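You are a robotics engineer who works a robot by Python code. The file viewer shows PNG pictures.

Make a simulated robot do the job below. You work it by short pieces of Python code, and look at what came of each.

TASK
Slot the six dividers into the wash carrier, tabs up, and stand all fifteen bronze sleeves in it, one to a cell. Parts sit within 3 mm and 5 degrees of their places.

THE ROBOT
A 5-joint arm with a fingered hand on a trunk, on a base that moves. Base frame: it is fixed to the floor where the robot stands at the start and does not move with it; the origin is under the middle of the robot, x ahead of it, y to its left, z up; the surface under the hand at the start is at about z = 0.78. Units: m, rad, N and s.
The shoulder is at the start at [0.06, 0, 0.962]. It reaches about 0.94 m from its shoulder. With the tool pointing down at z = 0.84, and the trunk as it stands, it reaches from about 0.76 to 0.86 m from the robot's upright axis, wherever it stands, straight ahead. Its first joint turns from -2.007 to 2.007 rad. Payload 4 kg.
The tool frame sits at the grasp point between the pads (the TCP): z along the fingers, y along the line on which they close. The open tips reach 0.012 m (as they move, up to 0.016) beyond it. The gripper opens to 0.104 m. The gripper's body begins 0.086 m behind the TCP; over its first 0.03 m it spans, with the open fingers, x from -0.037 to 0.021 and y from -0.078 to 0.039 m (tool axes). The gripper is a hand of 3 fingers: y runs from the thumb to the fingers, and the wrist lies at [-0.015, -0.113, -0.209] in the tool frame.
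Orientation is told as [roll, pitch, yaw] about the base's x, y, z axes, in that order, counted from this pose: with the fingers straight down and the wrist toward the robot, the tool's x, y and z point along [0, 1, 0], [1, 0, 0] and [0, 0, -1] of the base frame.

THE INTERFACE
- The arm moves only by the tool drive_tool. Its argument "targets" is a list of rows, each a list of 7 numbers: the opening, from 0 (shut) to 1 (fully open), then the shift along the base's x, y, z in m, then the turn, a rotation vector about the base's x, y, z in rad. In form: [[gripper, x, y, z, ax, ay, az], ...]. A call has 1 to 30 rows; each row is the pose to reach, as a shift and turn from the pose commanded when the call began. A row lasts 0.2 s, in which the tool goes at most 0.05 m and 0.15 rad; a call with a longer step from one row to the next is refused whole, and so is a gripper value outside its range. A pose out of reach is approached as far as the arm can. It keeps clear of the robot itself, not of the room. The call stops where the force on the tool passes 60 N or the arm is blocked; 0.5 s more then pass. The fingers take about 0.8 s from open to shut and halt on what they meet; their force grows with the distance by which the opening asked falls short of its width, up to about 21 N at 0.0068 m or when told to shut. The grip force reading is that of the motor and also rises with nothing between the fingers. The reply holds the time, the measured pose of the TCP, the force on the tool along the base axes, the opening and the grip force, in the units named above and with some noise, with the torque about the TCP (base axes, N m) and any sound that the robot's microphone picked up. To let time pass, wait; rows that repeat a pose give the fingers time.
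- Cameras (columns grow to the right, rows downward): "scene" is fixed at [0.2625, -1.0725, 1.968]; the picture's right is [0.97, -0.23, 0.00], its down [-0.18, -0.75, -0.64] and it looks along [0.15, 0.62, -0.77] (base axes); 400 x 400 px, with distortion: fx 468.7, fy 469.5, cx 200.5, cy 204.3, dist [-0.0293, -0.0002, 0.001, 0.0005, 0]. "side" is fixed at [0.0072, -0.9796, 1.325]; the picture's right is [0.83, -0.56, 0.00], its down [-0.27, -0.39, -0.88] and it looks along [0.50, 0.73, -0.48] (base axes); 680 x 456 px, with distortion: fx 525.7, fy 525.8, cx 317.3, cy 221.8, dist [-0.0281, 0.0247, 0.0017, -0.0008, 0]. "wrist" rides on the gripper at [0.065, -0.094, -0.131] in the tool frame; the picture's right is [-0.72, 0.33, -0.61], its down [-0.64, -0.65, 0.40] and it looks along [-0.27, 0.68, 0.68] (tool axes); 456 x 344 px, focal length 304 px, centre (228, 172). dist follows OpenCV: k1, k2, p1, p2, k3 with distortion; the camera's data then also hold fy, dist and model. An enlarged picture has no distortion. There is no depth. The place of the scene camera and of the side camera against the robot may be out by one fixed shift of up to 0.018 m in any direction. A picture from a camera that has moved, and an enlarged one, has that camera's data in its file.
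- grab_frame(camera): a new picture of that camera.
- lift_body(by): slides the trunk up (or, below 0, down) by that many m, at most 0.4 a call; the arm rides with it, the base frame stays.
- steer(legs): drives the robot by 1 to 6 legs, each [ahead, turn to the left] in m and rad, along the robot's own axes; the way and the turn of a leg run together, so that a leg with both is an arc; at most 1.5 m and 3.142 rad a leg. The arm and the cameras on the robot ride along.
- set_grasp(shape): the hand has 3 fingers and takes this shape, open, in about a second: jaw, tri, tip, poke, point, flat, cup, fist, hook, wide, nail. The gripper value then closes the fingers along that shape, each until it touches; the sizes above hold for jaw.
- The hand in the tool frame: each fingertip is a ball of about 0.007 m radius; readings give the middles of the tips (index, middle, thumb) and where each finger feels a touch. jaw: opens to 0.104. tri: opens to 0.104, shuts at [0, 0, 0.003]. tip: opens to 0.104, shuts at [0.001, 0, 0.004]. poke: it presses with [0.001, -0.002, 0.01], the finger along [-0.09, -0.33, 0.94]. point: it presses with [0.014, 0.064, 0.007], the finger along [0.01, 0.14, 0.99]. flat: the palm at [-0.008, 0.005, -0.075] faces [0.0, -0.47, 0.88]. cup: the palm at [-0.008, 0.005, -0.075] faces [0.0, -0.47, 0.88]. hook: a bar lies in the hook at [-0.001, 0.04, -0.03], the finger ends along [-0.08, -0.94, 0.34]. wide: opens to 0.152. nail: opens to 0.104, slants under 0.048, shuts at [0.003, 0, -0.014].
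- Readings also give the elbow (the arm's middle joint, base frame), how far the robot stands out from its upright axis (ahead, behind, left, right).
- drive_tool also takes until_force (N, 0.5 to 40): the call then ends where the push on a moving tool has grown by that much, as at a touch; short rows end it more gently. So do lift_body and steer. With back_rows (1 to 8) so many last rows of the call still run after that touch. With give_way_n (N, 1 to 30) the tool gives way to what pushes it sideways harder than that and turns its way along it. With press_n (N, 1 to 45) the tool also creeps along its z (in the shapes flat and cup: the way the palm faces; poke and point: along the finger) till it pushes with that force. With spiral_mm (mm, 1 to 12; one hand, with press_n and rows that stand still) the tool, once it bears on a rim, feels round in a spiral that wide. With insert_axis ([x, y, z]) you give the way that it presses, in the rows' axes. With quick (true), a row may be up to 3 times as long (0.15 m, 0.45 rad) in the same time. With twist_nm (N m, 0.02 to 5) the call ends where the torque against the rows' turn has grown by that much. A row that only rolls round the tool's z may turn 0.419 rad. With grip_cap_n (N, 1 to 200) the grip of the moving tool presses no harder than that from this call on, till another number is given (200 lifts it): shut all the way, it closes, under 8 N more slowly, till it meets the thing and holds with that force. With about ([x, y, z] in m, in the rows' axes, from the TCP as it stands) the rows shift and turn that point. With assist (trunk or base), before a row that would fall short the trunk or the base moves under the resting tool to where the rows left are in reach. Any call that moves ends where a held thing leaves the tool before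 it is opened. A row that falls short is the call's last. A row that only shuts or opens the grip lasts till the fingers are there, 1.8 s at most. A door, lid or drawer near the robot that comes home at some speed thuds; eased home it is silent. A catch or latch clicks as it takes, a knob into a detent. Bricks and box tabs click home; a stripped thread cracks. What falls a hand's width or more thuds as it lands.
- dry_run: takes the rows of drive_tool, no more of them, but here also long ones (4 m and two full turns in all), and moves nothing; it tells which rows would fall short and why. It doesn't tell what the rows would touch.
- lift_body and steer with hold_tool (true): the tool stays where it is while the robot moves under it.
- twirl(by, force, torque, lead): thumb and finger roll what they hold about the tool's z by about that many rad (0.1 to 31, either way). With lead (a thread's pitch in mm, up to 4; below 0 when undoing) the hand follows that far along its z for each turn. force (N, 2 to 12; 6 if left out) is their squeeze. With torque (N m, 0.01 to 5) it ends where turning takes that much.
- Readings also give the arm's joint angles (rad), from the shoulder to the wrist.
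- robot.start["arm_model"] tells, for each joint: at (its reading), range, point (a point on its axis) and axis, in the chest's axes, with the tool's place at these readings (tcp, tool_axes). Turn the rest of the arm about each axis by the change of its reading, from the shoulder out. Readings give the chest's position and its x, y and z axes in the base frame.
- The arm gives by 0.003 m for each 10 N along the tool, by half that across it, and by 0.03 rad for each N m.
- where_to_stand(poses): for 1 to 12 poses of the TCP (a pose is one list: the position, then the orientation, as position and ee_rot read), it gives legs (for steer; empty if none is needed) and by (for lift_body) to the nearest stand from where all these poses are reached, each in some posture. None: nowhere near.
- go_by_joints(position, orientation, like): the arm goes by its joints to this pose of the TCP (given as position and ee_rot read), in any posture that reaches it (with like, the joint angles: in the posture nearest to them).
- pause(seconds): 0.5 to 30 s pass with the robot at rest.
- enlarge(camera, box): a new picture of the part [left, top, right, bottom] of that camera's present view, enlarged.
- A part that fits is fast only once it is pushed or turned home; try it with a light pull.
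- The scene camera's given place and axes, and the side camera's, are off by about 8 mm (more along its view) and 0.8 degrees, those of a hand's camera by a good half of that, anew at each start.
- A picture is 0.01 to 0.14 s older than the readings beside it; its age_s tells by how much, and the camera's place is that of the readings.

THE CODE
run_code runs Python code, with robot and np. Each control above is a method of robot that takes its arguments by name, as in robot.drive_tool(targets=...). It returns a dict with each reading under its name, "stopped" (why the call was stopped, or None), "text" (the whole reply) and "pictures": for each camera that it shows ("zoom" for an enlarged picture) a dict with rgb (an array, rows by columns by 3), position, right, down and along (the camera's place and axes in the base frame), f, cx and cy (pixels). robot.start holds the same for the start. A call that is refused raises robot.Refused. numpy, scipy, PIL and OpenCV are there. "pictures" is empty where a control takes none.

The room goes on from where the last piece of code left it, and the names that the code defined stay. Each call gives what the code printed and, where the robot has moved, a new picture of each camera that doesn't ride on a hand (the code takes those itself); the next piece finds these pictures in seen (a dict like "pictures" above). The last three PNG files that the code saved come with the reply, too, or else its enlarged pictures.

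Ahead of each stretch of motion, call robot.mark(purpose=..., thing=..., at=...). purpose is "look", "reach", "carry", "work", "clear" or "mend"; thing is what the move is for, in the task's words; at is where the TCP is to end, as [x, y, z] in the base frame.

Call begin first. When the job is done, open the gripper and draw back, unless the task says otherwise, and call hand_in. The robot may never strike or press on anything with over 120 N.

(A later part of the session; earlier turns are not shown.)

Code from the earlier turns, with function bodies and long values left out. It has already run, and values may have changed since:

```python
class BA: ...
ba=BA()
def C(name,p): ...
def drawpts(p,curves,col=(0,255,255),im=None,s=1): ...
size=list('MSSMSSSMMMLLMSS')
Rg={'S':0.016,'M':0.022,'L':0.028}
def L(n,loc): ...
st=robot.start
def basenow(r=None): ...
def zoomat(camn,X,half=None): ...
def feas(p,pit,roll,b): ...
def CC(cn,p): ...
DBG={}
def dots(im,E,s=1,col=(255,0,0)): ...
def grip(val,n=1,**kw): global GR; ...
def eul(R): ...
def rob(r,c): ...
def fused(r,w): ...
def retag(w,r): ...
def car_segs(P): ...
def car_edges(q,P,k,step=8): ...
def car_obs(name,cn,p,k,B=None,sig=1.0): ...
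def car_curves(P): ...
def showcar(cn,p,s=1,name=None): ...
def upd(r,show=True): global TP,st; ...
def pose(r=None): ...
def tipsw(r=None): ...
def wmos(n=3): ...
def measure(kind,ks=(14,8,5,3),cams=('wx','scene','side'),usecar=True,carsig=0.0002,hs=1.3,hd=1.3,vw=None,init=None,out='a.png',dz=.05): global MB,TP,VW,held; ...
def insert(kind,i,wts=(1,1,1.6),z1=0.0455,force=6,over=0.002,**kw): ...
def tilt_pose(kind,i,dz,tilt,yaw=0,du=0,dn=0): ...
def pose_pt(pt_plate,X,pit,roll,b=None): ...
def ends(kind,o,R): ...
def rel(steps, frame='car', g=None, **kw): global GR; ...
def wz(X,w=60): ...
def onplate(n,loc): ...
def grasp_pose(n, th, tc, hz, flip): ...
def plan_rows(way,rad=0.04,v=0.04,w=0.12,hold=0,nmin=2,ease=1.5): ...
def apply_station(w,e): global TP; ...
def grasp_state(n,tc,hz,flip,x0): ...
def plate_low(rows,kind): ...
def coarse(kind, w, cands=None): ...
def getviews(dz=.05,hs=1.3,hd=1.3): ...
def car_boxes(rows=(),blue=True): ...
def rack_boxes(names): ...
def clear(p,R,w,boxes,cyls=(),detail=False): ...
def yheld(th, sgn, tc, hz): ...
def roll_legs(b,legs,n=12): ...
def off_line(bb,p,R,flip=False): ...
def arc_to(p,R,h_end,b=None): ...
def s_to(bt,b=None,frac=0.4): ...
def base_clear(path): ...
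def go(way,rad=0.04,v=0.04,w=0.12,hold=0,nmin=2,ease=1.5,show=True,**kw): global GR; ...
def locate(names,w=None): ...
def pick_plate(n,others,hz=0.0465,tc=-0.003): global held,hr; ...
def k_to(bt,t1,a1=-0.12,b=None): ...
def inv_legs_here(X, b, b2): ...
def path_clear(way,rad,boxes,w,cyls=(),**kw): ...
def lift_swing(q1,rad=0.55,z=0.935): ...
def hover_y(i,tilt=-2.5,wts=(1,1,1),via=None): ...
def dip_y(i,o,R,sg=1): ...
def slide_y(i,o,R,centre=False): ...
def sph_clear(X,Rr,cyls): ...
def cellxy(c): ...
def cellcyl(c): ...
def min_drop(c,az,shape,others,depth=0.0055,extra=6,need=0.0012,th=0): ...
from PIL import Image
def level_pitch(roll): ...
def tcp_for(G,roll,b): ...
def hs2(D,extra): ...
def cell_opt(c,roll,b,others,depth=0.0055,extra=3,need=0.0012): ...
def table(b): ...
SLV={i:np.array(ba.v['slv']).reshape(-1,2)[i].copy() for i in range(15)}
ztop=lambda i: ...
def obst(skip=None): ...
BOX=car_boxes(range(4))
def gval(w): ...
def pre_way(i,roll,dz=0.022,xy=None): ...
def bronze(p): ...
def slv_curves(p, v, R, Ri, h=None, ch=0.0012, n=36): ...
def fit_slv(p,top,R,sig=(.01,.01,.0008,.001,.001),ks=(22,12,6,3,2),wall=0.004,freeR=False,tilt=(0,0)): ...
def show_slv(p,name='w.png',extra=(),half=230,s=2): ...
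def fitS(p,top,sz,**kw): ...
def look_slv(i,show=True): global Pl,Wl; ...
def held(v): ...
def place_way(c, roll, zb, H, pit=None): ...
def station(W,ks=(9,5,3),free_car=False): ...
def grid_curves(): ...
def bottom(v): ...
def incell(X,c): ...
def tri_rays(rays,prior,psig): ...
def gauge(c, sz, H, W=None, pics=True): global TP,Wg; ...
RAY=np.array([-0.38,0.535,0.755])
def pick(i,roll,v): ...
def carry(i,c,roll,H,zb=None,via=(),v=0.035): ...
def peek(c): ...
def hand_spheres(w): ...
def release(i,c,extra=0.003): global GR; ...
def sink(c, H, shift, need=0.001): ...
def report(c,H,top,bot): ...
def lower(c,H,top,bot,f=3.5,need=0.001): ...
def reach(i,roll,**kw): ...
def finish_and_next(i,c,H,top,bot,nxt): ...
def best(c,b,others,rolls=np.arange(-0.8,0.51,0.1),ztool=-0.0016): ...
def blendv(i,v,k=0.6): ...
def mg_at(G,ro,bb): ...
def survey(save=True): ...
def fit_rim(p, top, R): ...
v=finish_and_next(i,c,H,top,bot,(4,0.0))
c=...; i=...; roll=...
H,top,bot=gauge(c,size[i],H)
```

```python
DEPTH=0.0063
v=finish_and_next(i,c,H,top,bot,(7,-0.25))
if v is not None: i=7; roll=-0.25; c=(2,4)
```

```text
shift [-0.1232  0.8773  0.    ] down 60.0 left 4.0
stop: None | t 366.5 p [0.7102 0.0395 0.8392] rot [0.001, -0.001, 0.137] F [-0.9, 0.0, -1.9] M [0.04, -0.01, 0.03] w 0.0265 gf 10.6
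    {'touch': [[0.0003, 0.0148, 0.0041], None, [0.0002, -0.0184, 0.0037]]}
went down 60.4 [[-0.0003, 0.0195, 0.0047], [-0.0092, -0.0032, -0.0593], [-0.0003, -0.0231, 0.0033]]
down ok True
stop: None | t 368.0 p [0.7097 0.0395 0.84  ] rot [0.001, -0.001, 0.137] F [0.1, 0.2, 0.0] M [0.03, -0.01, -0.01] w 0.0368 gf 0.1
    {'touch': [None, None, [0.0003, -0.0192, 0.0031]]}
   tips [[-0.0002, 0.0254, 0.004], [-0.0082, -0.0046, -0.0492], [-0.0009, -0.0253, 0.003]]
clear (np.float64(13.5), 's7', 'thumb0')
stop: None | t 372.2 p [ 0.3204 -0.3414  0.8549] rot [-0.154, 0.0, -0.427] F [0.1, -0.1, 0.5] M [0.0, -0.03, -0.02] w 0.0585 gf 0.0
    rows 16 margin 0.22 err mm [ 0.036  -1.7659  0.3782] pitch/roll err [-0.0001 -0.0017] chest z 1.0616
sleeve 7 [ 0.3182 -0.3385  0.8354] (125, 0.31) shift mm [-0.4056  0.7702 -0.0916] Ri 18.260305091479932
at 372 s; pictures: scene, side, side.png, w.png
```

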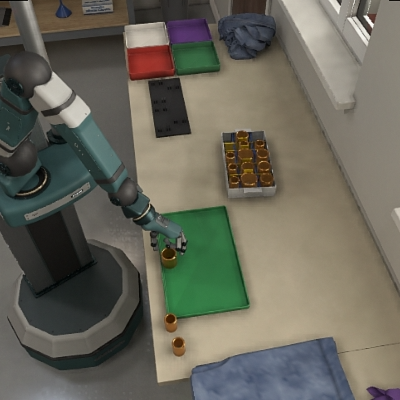

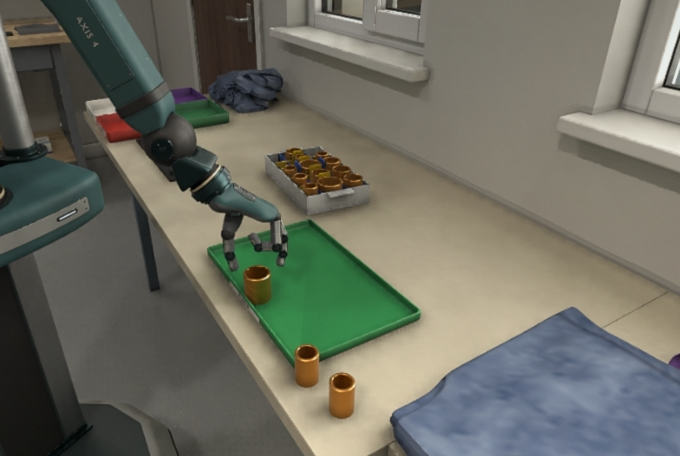

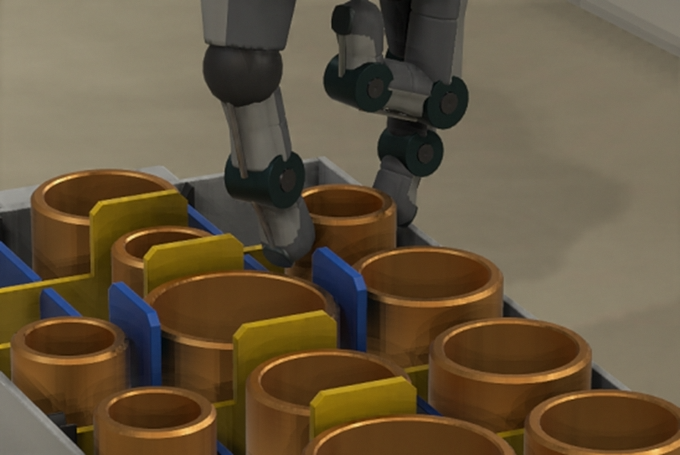

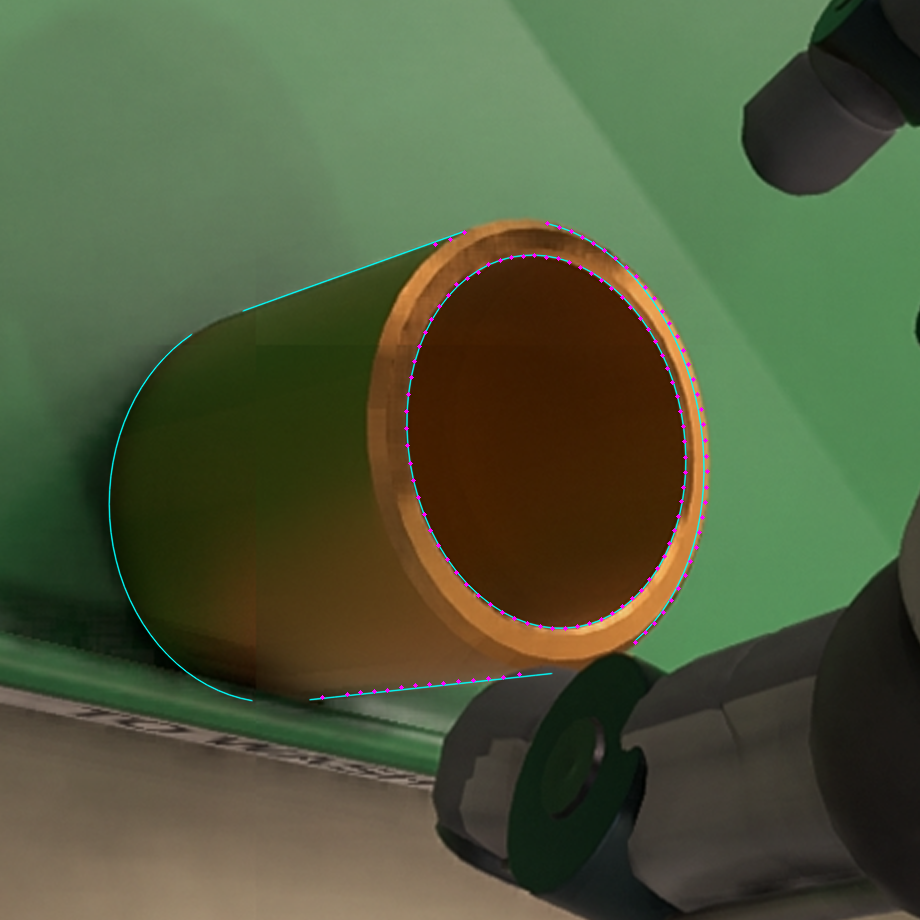

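```python
H=pick(i,roll,v)
carry(i,c,roll,H,zb=0.070)
H,top,bot=gauge(c,size[i],H); report(c,H,top,bot)
```

```text
clear at grasp (np.float64(167.7), 's13', 'middle1')
stop: None | t 373.3 p [ 0.3205 -0.3382  0.8321] rot [-0.151, 0.0, -0.427] F [0.0, 0.7, 0.5] M [-0.01, -0.01, 0.01] w 0.0585 gf 0.1
    rows 3 margin 0.22 err mm [ 0.5481  0.6103 -0.4213] pitch/roll err [0.0001 0.0038] chest z 1.0616
stop: None | t 374.8 p [ 0.3207 -0.3383  0.832 ] rot [-0.151, 0.0, -0.427] F [0.4, 1.0, -0.1] M [0.0, -0.03, 0.02] w 0.0409 gf 10.0
    {'mean force': [-0.13, 0.03, 0.13], 'touch': [[0.001, 0.0212, 0.0036], None, [-0.0009, -0.0239, 0.003]]}
    tips [[-0.0002, 0.0255, 0.0034], [-0.0091, -0.004, -0.0512], [-0.0002, -0.0283, 0.0026]]
held [-1.347  -2.0324 -2.1971] [-0.1504  0.0009 -0.9886] (90, 0.58) tips mid -1.4000000000000001
sleeve gap mm 17.070020499256643
stop: None | t 380.1 p [0.7179 0.0858 0.8983] rot [-0.153, -0.002, 0.402] F [0.5, -0.2, -1.4] M [0.01, 0.01, 0.02] w 0.0403 gf 9.1
    {'touch': [[-0.0008, 0.0203, 0.0036], None, [-0.0007, -0.0237, 0.0032]]}
    rows 21 margin 0.22 err mm [-0.1164  1.1147 -0.0907] pitch/roll err [-0.0015  0.0018] chest z 1.0616
[[-0.0007, 0.0249, 0.0031], [-0.0087, -0.003, -0.0586], [-0.0002, -0.0283, 0.0026]]
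station mm/mrad [ 0.2702 -0.5382  0.3778 -0.0874 -0.0838 -0.0146] sd [0.7608 0.2957 0.9565 0.9773 0.9817 0.9891] n 21 rms 0.52
fits [(139, 0.47), (155, 0.47), (130, 0.53)] ray misses [0.06, 0.13, 0.36] | wrist-only top [ -1.8517  -0.2655 121.4669]
top [  0.9549  -0.8531 118.3747] bottom [ 1.0637 -0.345  69.3774] in tool [-2.9471 -2.0967 -1.0181] tilt deg [ 0.5656 -0.222 ] tips mid y -1.7000000000000002
az 32.4 shift [-0.9367  0.6581  0.    ] down 60.0 left 3.9
at 380 s; pictures: scene, side, w.png, scene.png, side.png
```

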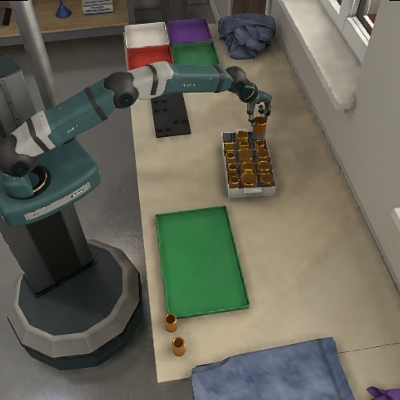

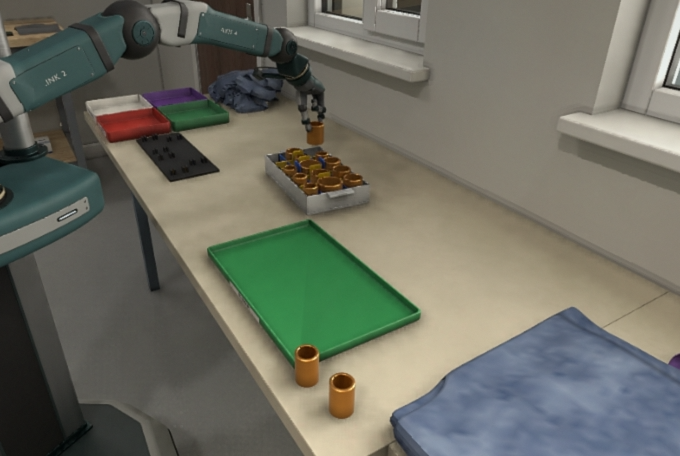

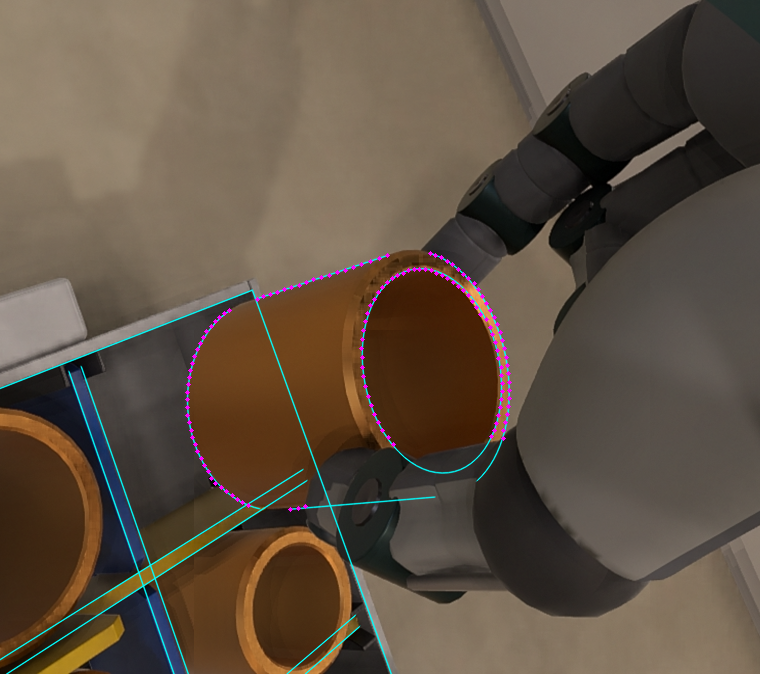

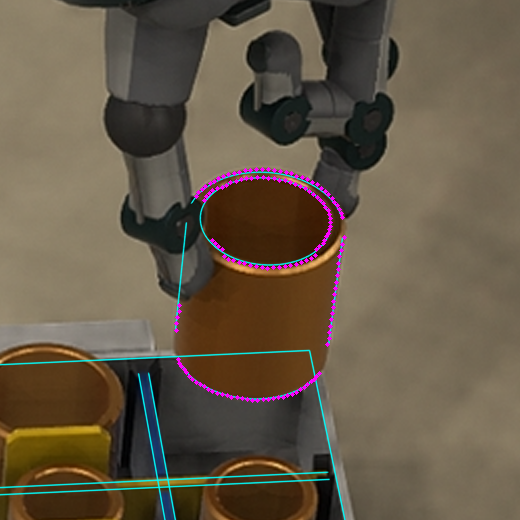

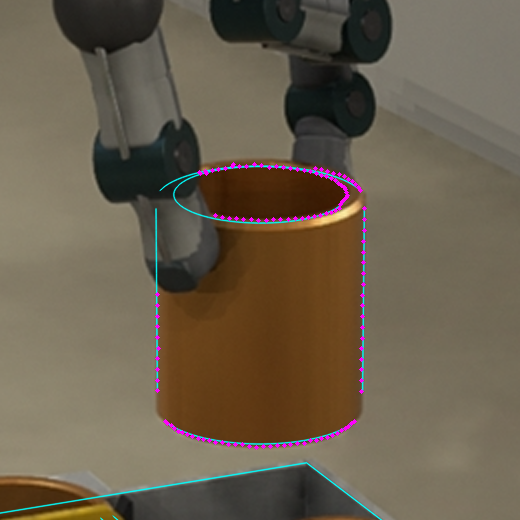

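```python
v=finish_and_next(i,c,H,top,bot,(13,-0.25))
if v is not None: i=13; roll=-0.25; c=(0,4)
```

```text
shift [-0.9367  0.6581  0.    ] down 60.0 left 3.9
stop: None | t 383.1 p [0.7174 0.0858 0.8379] rot [-0.153, -0.002, 0.402] F [-0.3, -0.3, -1.9] M [0.03, 0.05, 0.0] w 0.0397 gf 10.2
    {'touch': [[-0.0002, 0.0209, 0.0034], None, [-0.0009, -0.0228, 0.0031]]}
went down 60.8 [[0.0001, 0.025, 0.0043], [-0.0087, -0.003, -0.0586], [-0.0015, -0.0302, 0.0033]]
down ok True
stop: None | t 384.4 p [0.7164 0.0858 0.8392] rot [-0.153, -0.004, 0.402] F [0.0, 0.0, 0.8] M [0.03, -0.04, -0.01] w 0.0472 gf 0.1
    {'touch': [[0.0043, 0.0323, 0.0119], None, None]}
   tips [[0.0009, 0.0287, 0.0039], [-0.0087, -0.003, -0.0586], [-0.0007, -0.0326, 0.0032]]
clear (np.float64(13.4), 's13', 'thumb0')
stop: None | t 389.7 p [ 0.2893 -0.5385  0.8481] rot [-0.154, 0.004, -0.745] F [-0.3, 0.6, 0.4] M [0.02, -0.01, -0.01] w 0.048 gf 0.1
    rows 21 margin 0.52 err mm [ 0.6573 -0.568  -1.639 ] pitch/roll err [ 0.0036 -0.0014] chest z 1.0616
sleeve 13 [ 0.2865 -0.5352  0.8305] (126, 0.29) shift mm [-0.5465  1.8107 -0.2224] Ri 12.257661173322292
at 390 s; pictures: scene, side, side.png, w.png
```

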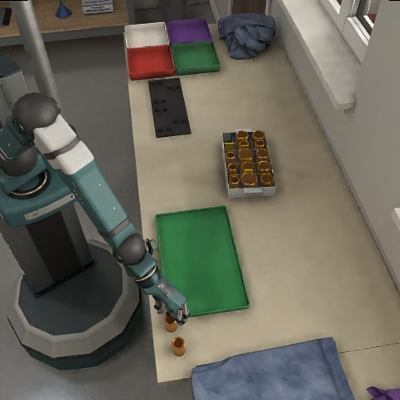

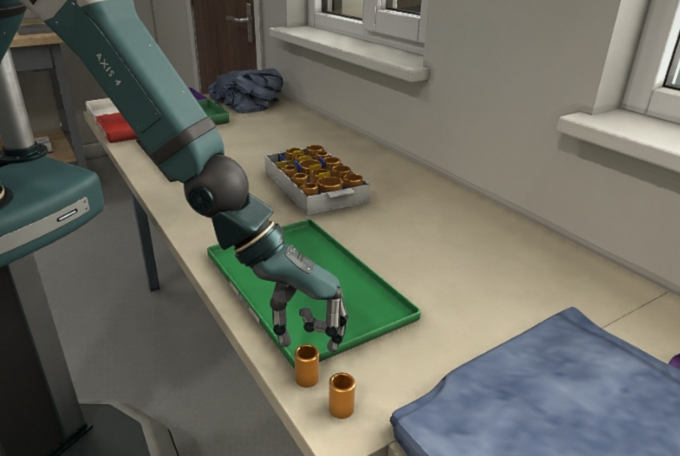

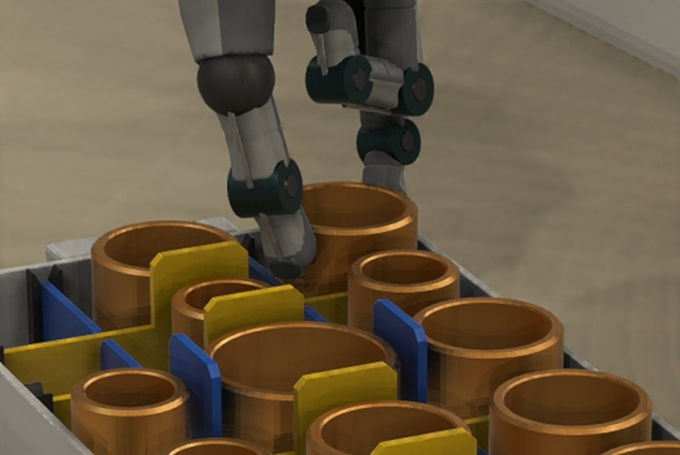

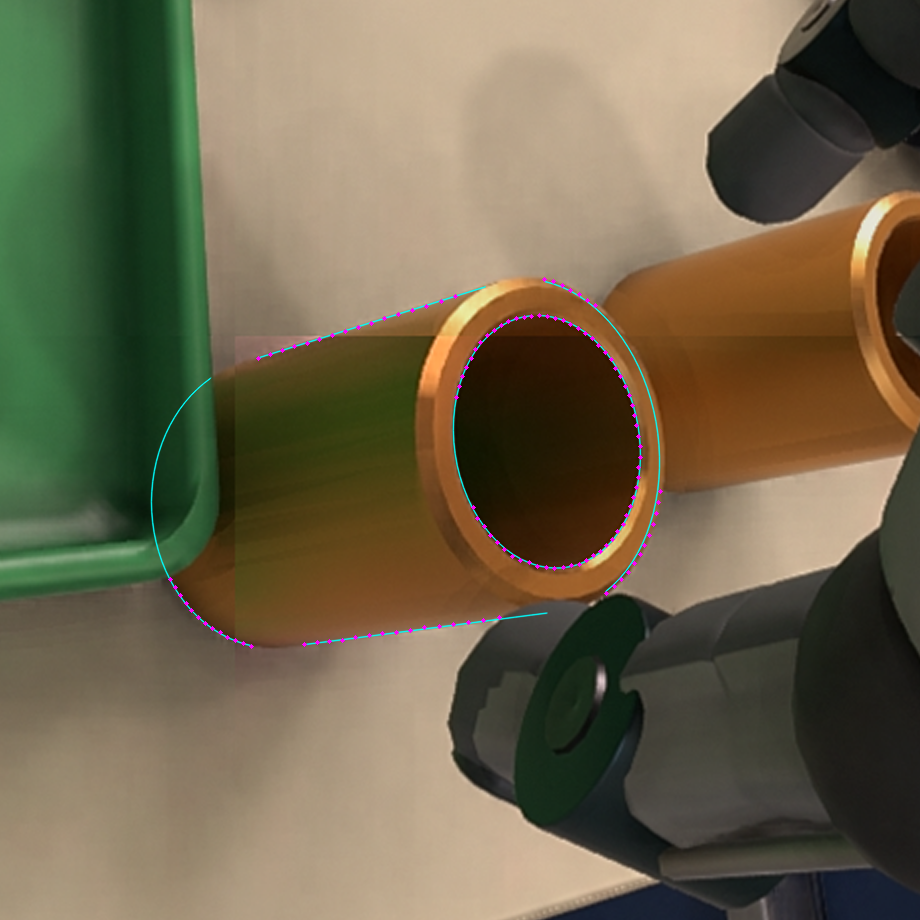

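```python
H=pick(i,roll,v)
carry(i,c,roll,H,zb=0.066,v=0.04)
H,top,bot=gauge(c,size[i],H); report(c,H,top,bot)
```

```text
clear at grasp (np.float64(28.8), 's14', 'index0')
stop: None | t 390.8 p [ 0.2884 -0.5349  0.8289] rot [-0.153, 0.007, -0.745] F [-0.8, 0.1, 0.6] M [-0.01, -0.03, 0.02] w 0.048 gf 0.0
    rows 3 margin 0.63 err mm [0.3172 1.2684 1.2083] pitch/roll err [0.0051 0.0012] chest z 1.0616
stop: None | t 392.5 p [ 0.2881 -0.5352  0.8291] rot [-0.153, 0.007, -0.745] F [0.3, 0.7, 0.5] M [0.0, -0.01, -0.02] w 0.0294 gf 10.1
    {'mean force': [-0.22, -0.04, 0.08], 'touch': [[0.0, 0.0168, 0.0043], None, [-0.0001, -0.0162, 0.0026]]}
    tips [[0.0011, 0.0206, 0.0036], [-0.0089, -0.0044, -0.0534], [-0.0005, -0.0217, 0.0021]]
held [-1.7272  0.0456 -0.0325] [-0.1514 -0.0043 -0.9885] (103, 0.26) tips mid -0.5500000000000002
Traceback (most recent call last):
  File "code121", line 2, in <module>
    H=pick(i,roll,v)
  File "code92", line 11, in pick
    assert st['touch'][0] is not None and st['touch'][2] is not None and abs(st['grip_width']-(2*Rg[size[i]]-0.006))<0.003
           ^^^^^^^^^^^^^^^^^^^^^^^^^^^^^^^^^^^^^^^^^^^^^^^^^^^^^^^^^^^^^^^^^^^^^^^^^^^^^^^^^^^^^^^^^^^^^^^^^^^^^^^^^^^^^^^
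AssertionError
at 392 s; pictures: scene, side, w.png
```

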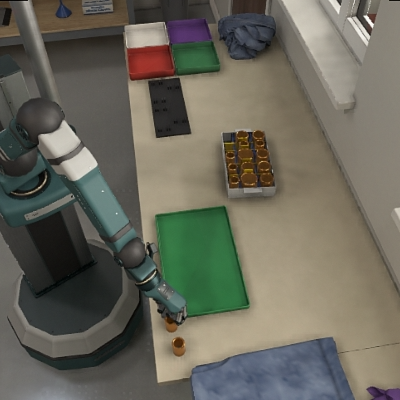

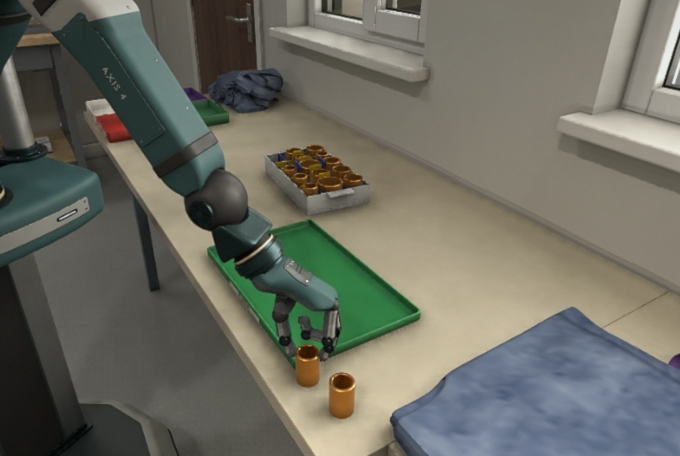

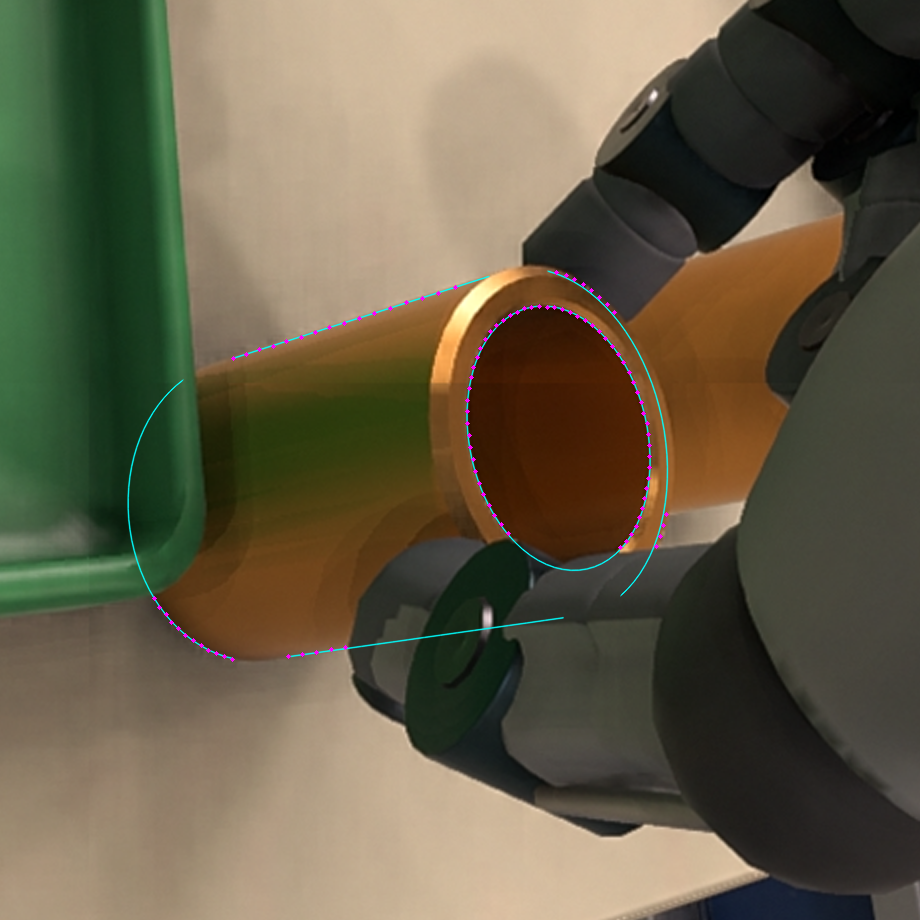

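```python
top=np.r_[SLV[13],ztop(13)]
z=C('side',zoomat('side',top,0.6)); Image.fromarray(z['rgb']).resize((1360,912),Image.LANCZOS).save('side.png')
rs_=[robot.grab_frame(camera='wrist') for _ in range(3)]
p,R=pose(); T=np.array([st['touch'][0],st['touch'][2]])@R.T+p; print('touch depth below top mm',(ztop(13)-T[:,2])*1000)
q=CC('w0',wmos()); v2,n=fitS(q,top,'S',sig=(.004,.004,.003,.004,.004)); print(held(v2)[0]*1000,n)
vv,n=fitS(z,top,'S',sig=(.002,.002,.0005,.002,.002),ks=(10,6,3,2)); print((vv[:3]-top)*1000,n)
X,rs=tri_rays([(np.array(q['position']),v2[:3],.0003),(np.array(z['position']),vv[:3],.0005)],top,[.003]*3); print((X-top)*1000,rs,R.T@(X-p)*1000)
```

```text
touch depth below top mm [5.9386 4.088 ]
[-1.0995 -0.84   -1.2685] (102, 0.23)
[ 1.5914 -2.1781  0.0034] (111, 0.26)
[ 0.854  -1.2596 -1.0025] [0.43, 1.22] [-1.4972  0.2681 -0.3854]
at 392 s; pictures: side.png
```

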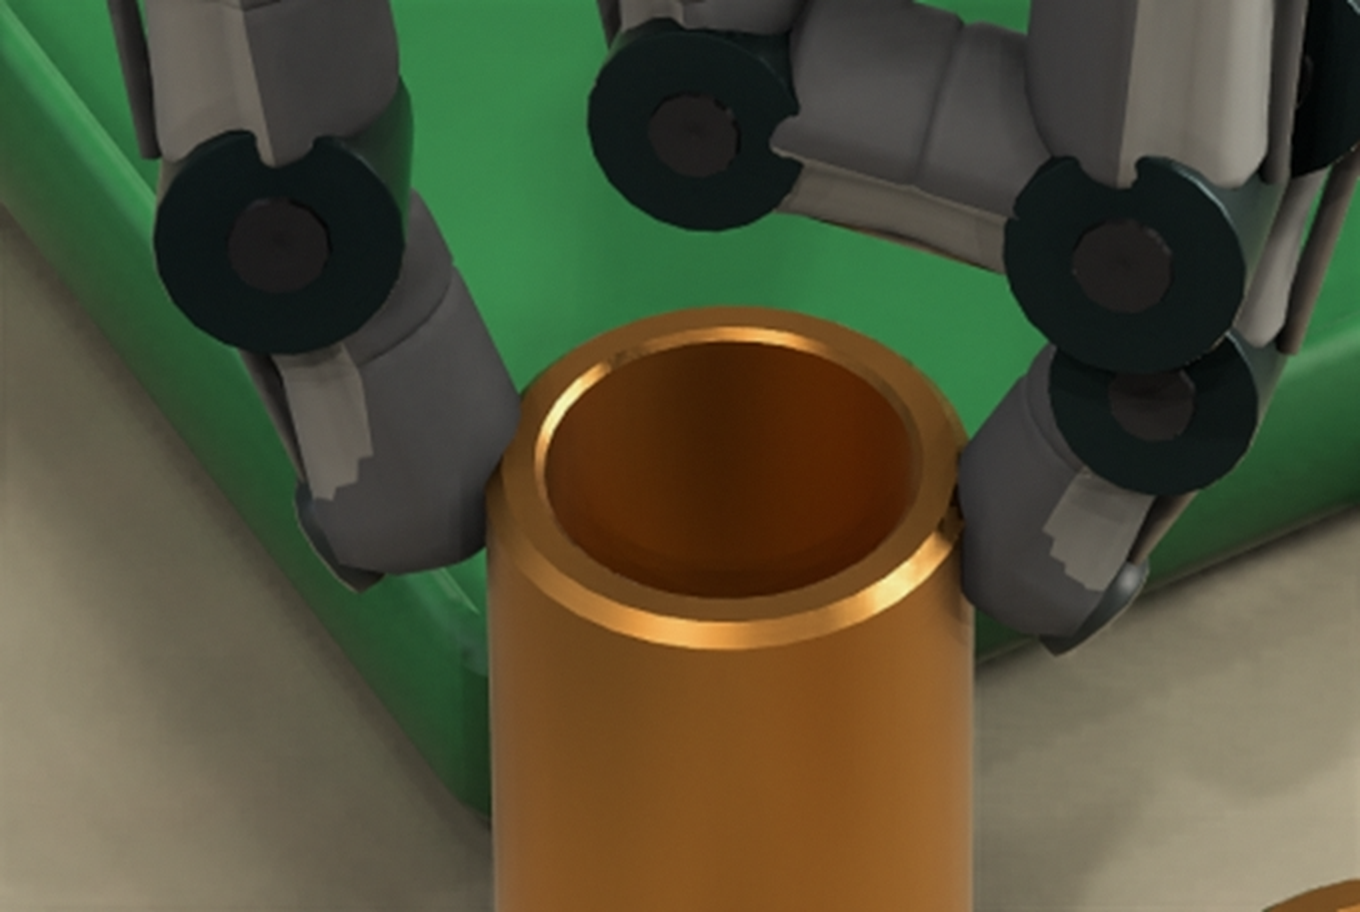

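```python
H=(np.array([-0.0015,-0.0004,-0.0005]),np.array([-0.1514,-0.002,-0.9885]))
carry(i,c,roll,H,zb=0.066,v=0.037)
H,top,bot=gauge(c,size[i],H); report(c,H,top,bot)
```

```text
sleeve gap mm 17.459377495615637
stop: None | t 398.3 p [0.6097 0.102  0.8971] rot [-0.154, 0.0, 0.459] F [-0.2, 0.7, -2.4] M [0.02, -0.01, 0.03] w 0.0294 gf 10.4
    {'touch': [[0.0003, 0.0176, 0.0035], None, [0.0002, -0.0158, 0.0033]]}
    rows 24 margin 0.42 err mm [0.0411 0.2233 1.0794] pitch/roll err [-0.001   0.0004] chest z 1.0616
[[-0.0003, 0.0213, 0.0047], [-0.0096, -0.0038, -0.0583], [-0.0005, -0.0217, 0.0021]]
station mm/mrad [ 0.2198 -1.2313 -0.1241 -0.301   0.0296  0.0867] sd [0.9619 0.2668 0.7534 0.9658 0.97   0.8488] n 96 rms 0.43
fits [(127, 0.26), (163, 0.52), (131, 0.48)] ray misses [0.28, 0.56, 0.58] | wrist-only top [  0.1643  -1.2043 116.2122]
top [  1.7351  -1.3629 114.8602] bottom [ 0.6045 -0.1584 65.8881] in tool [-2.4197  0.5391  0.7598] tilt deg [1.6045 1.0762] tips mid y -0.2000000000000005
az 35.6 shift [-0.8469  0.666   0.    ] down 56.5 left 3.9
at 398 s; pictures: scene, side, w.png, scene.png, side.png
```

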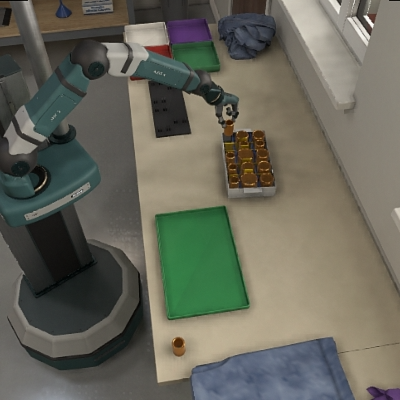

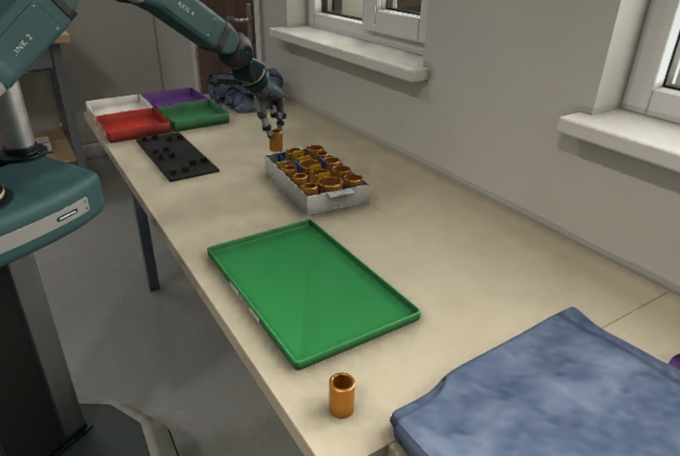

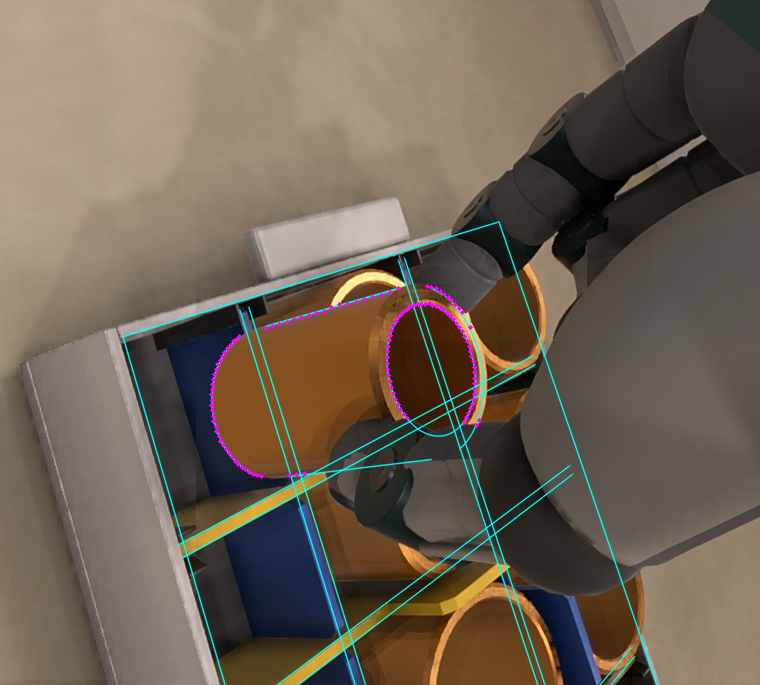

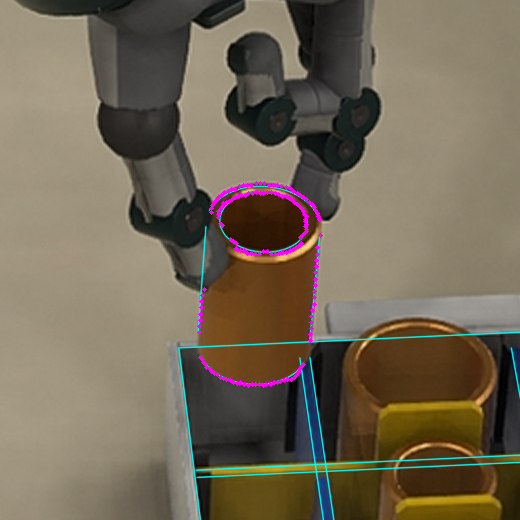

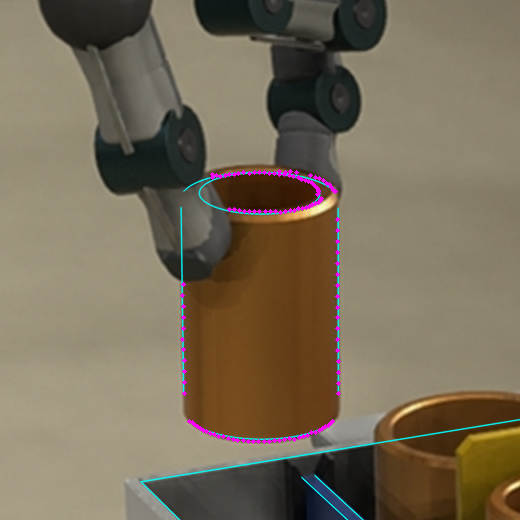

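```python
DEPTH=0.0066
v=finish_and_next(i,c,H,top-[0,0.0005,0],bot-[0,0.0005,0],(14,-0.15))
if v is not None: i=14; roll=-0.15; c=(0,3)
```

```text
shift [-0.8469  1.166   0.    ] down 56.5 left 3.9
stop: None | t 401.1 p [0.6086 0.1035 0.8406] rot [-0.152, 0.0, 0.461] F [-1.0, -0.1, -1.3] M [0.0, 0.0, 0.02] w 0.0294 gf 10.2
    {'touch': [[-0.0003, 0.0177, 0.004], None, [0.0001, -0.0161, 0.0027]]}
went down 56.9 [[-0.0003, 0.0213, 0.0047], [-0.0096, -0.0038, -0.0583], [-0.0005, -0.0217, 0.0021]]
down ok True
stop: None | t 402.3 p [0.6085 0.1029 0.8412] rot [-0.152, -0.001, 0.461] F [0.4, -0.1, -0.4] M [0.0, -0.01, -0.01] w 0.0324 gf 0.0
    {'touch': [[0.0, 0.0177, 0.0032], None, None]}
   tips [[-0.0003, 0.0239, 0.004], [-0.0096, -0.0038, -0.0583], [-0.0003, -0.024, 0.0025]]
clear (np.float64(13.2), 's14', 'thumb0')
stop: None | t 407.6 p [ 0.2966 -0.608   0.8485] rot [-0.09, -0.001, -0.885] F [-0.6, 0.4, 0.0] M [0.0, 0.02, 0.01] w 0.0469 gf 0.0
    rows 21 margin 0.49 err mm [ 0.3242 -0.3296 -0.8894] pitch/roll err [-0.001   0.0001] chest z 1.0616
sleeve 14 [ 0.2939 -0.6045  0.8308] (169, 0.28) shift mm [-1.1326  1.8661  0.0493] Ri 12.320834441124259
at 408 s; pictures: scene, side, side.png, w.png
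```

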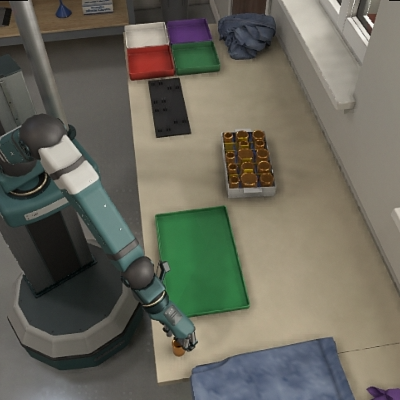

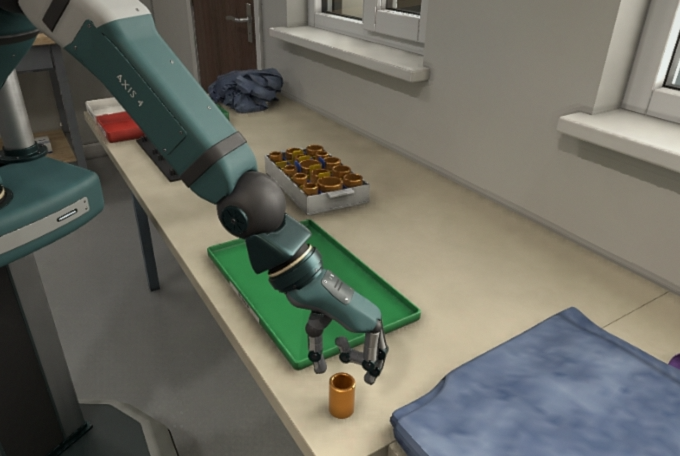

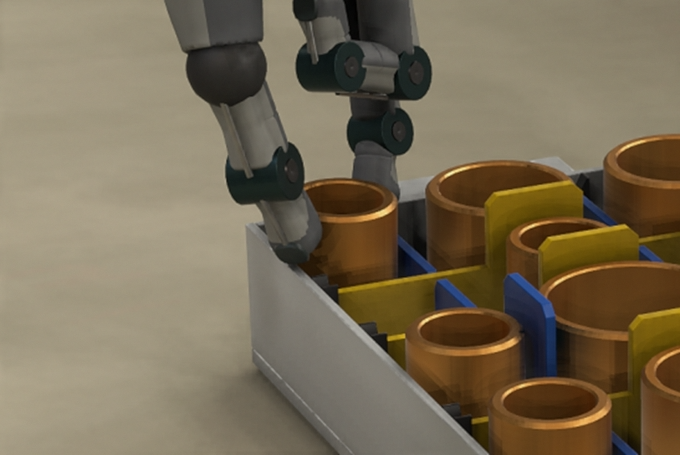

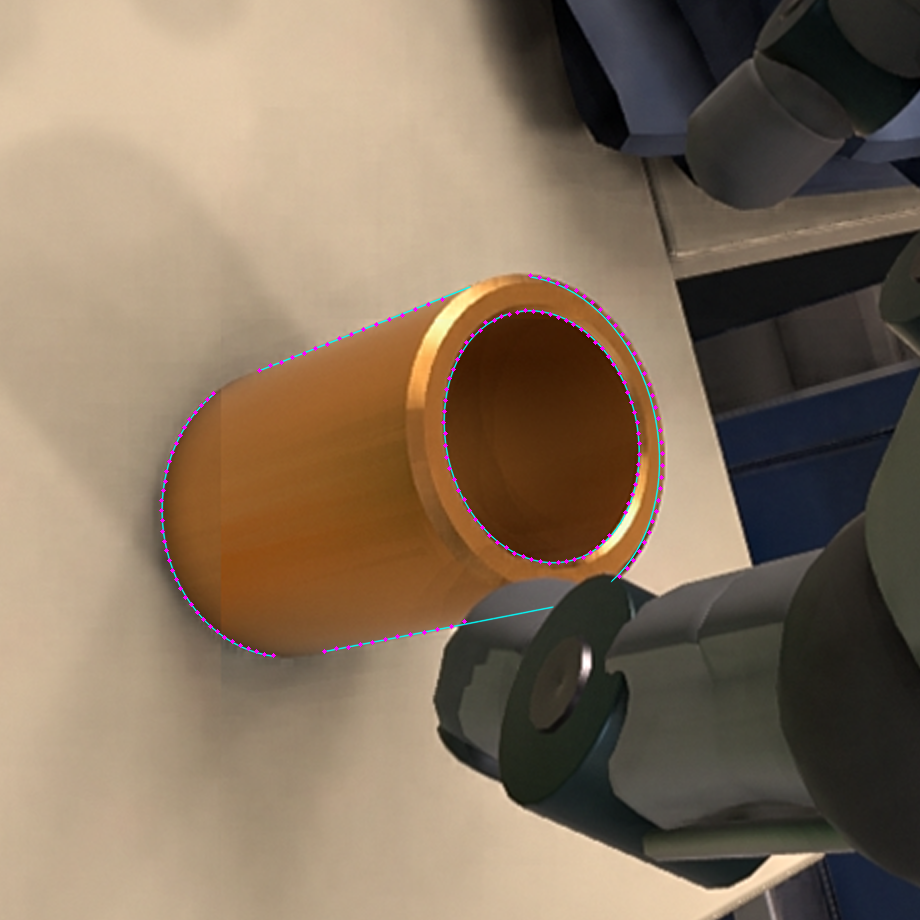

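```python
def carfit(show=True):
    X=L('car',[0,0,.03]); Z={'scene':zoomat('scene',X,1.3),'side':zoomat('side',X,1.15)}; car0=ba.v['car'].copy()
    B=BA(); B.add('car',car0,[.005,.005,.03,1e-6,1e-6,1e-6])
    for k in(12,8,5,3,2):
        for cn in Z: car_obs('c'+cn,cn,Z[cn],k,B,sig=1.0)
        B.solve(show=False)
    print('carrier change mm/mrad',(B.v['car']-car0)[:3]*1000,'sd',B.sd['car'][:3]*1000,[(n,len(f(B.v)),round(float(np.sqrt(np.mean(f(B.v)**2))),2)) for n,f in B.obs])
    if show:
        for cn in Z:
            im=drawpts(C(cn,Z[cn]),grid_curves(),s=2); dots(im,DBG['c'+cn],2,(0,255,0)); Image.fromarray(im).save(cn+'.png')
    return B.v['car']
cn_=carfit()
```

```text
carrier change mm/mrad [0.4655 0.78   0.7565] sd [0.1443 0.3228 1.097 ] [('cscene', 58, 0.42), ('cside', 48, 0.57)]
at 408 s; pictures: scene.png, side.png
```

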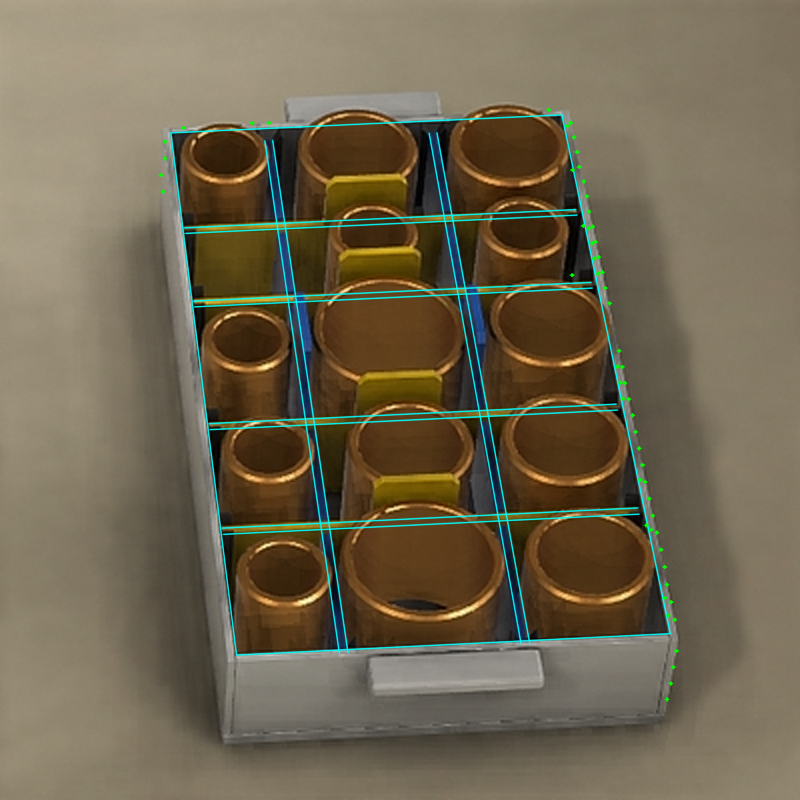

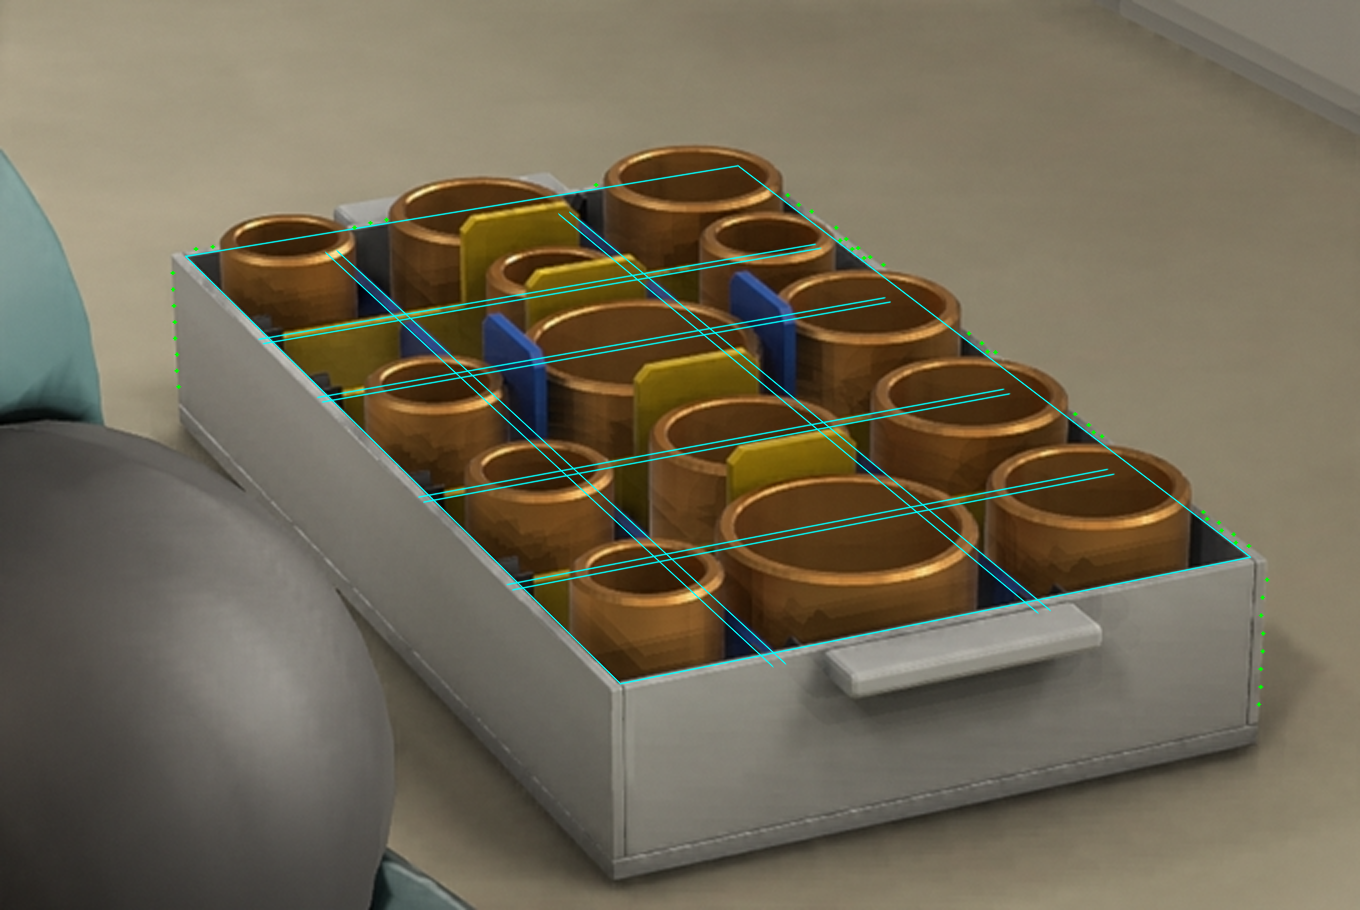

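```python
def pick(i,roll,v):
    SLV[i]=v[:2].copy(); e=pre_way(i,roll,0); b=basenow()
    cl=clear(np.array(e[:3]),feas(e[:3],e[3],e[4],b),e[5]*104,BOX,obst(i)); print('clear at grasp',cl); assert cl[0]>2
    robot.mark(purpose="reach",thing="bronze sleeve",at=[float(x) for x in e[:3]])
    go([e],v=0.015,ease=1.0); grip(0.0,grip_cap_n=10)
    p,R=pose(); ft=st['fingertips']; ym=(ft[0][1]+ft[2][1])/2
    W=wmos(); q=CC('w0',W); v2,n=fitS(q,np.r_[SLV[i],ztop(i)],size[i],sig=(.004,.004,.0004,.004,.004)); H=held(v2); show_slv(q)
    H=(H[0]+0.0018*RAY,H[1]); print('held',H[0]*1000,H[1],n,'tips mid',ym*1000)
    assert st['touch'][0] is not None and st['touch'][2] is not None and abs(ft[0][1]-ft[2][1]-2*Rg[size[i]]-0.010)<0.003 and H[0][2]<0.0002
    return H
H=pick(i,roll,v)
carry(i,c,roll,H,zb=0.070,v=0.037)
H,top,bot=gauge(c,size[i],H); report(c,H,top,bot)
```

```text
clear at grasp (np.float64(418.1), 'wall', 'cam')
stop: None | t 408.7 p [ 0.2952 -0.6058  0.8276] rot [-0.09, -0.001, -0.885] F [0.0, 0.0, 1.0] M [0.0, -0.01, 0.03] w 0.0469 gf 0.1
    rows 3 margin 0.88 err mm [ 0.0048 -0.0346  0.1496] pitch/roll err [-0.0004 -0.0012] chest z 1.0616
stop: None | t 410.4 p [ 0.2952 -0.6059  0.8272] rot [-0.09, -0.001, -0.885] F [-0.5, 0.8, -0.6] M [0.0, -0.04, 0.0] w 0.0289 gf 9.9
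    {'mean force': [0.08, -0.18, 0.15], 'touch': [[0.0018, 0.0155, 0.0044], None, [-0.0004, -0.0169, 0.0033]]}
    tips [[0.0002, 0.0197, 0.0046], [-0.008, -0.0042, -0.0527], [0.0001, -0.0236, 0.0028]]
held [-1.5513 -1.3055 -2.0801] [-0.0904  0.0002 -0.9959] (138, 0.26) tips mid -1.9500000000000004
sleeve gap mm 20.21683046966781
stop: None | t 416.4 p [0.6029 0.059  0.8999] rot [-0.089, -0.001, 0.311] F [-0.3, 0.3, -0.5] M [0.02, -0.02, 0.02] w 0.0289 gf 10.0
    {'touch': [[0.0004, 0.0155, 0.0044], None, [0.0, -0.018, 0.0031]]}
    rows 24 margin 0.52 err mm [-0.6454  1.3599  1.39  ] pitch/roll err [-0.0002  0.0043] chest z 1.0616
[[0.0002, 0.0197, 0.0046], [-0.0079, -0.0032, -0.058], [-0.0001, -0.0223, 0.0041]]
station mm/mrad [ 0.665  -1.257  -0.467  -0.1876  0.0485 -0.0851] sd [0.7    0.2564 0.6309 0.9376 0.9635 0.841 ] n 108 rms 0.43
fits [(118, 0.23), (147, 0.49), (120, 0.6)] ray misses [0.34, 0.75, 0.66] | wrist-only top [ -0.6912   0.1202 120.4504]
top [  0.3836  -0.029  119.6565] bottom [-0.5419  1.1434 70.6793] in tool [-1.7996 -1.0122 -1.7905] tilt deg [1.5285 0.8456] tips mid y -1.3000000000000007
az 27.1 shift [ 0.1324 -0.8241  0.    ] down 59.3 left 5.9
at 416 s; pictures: scene, side, w.png, scene.png, side.png
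```

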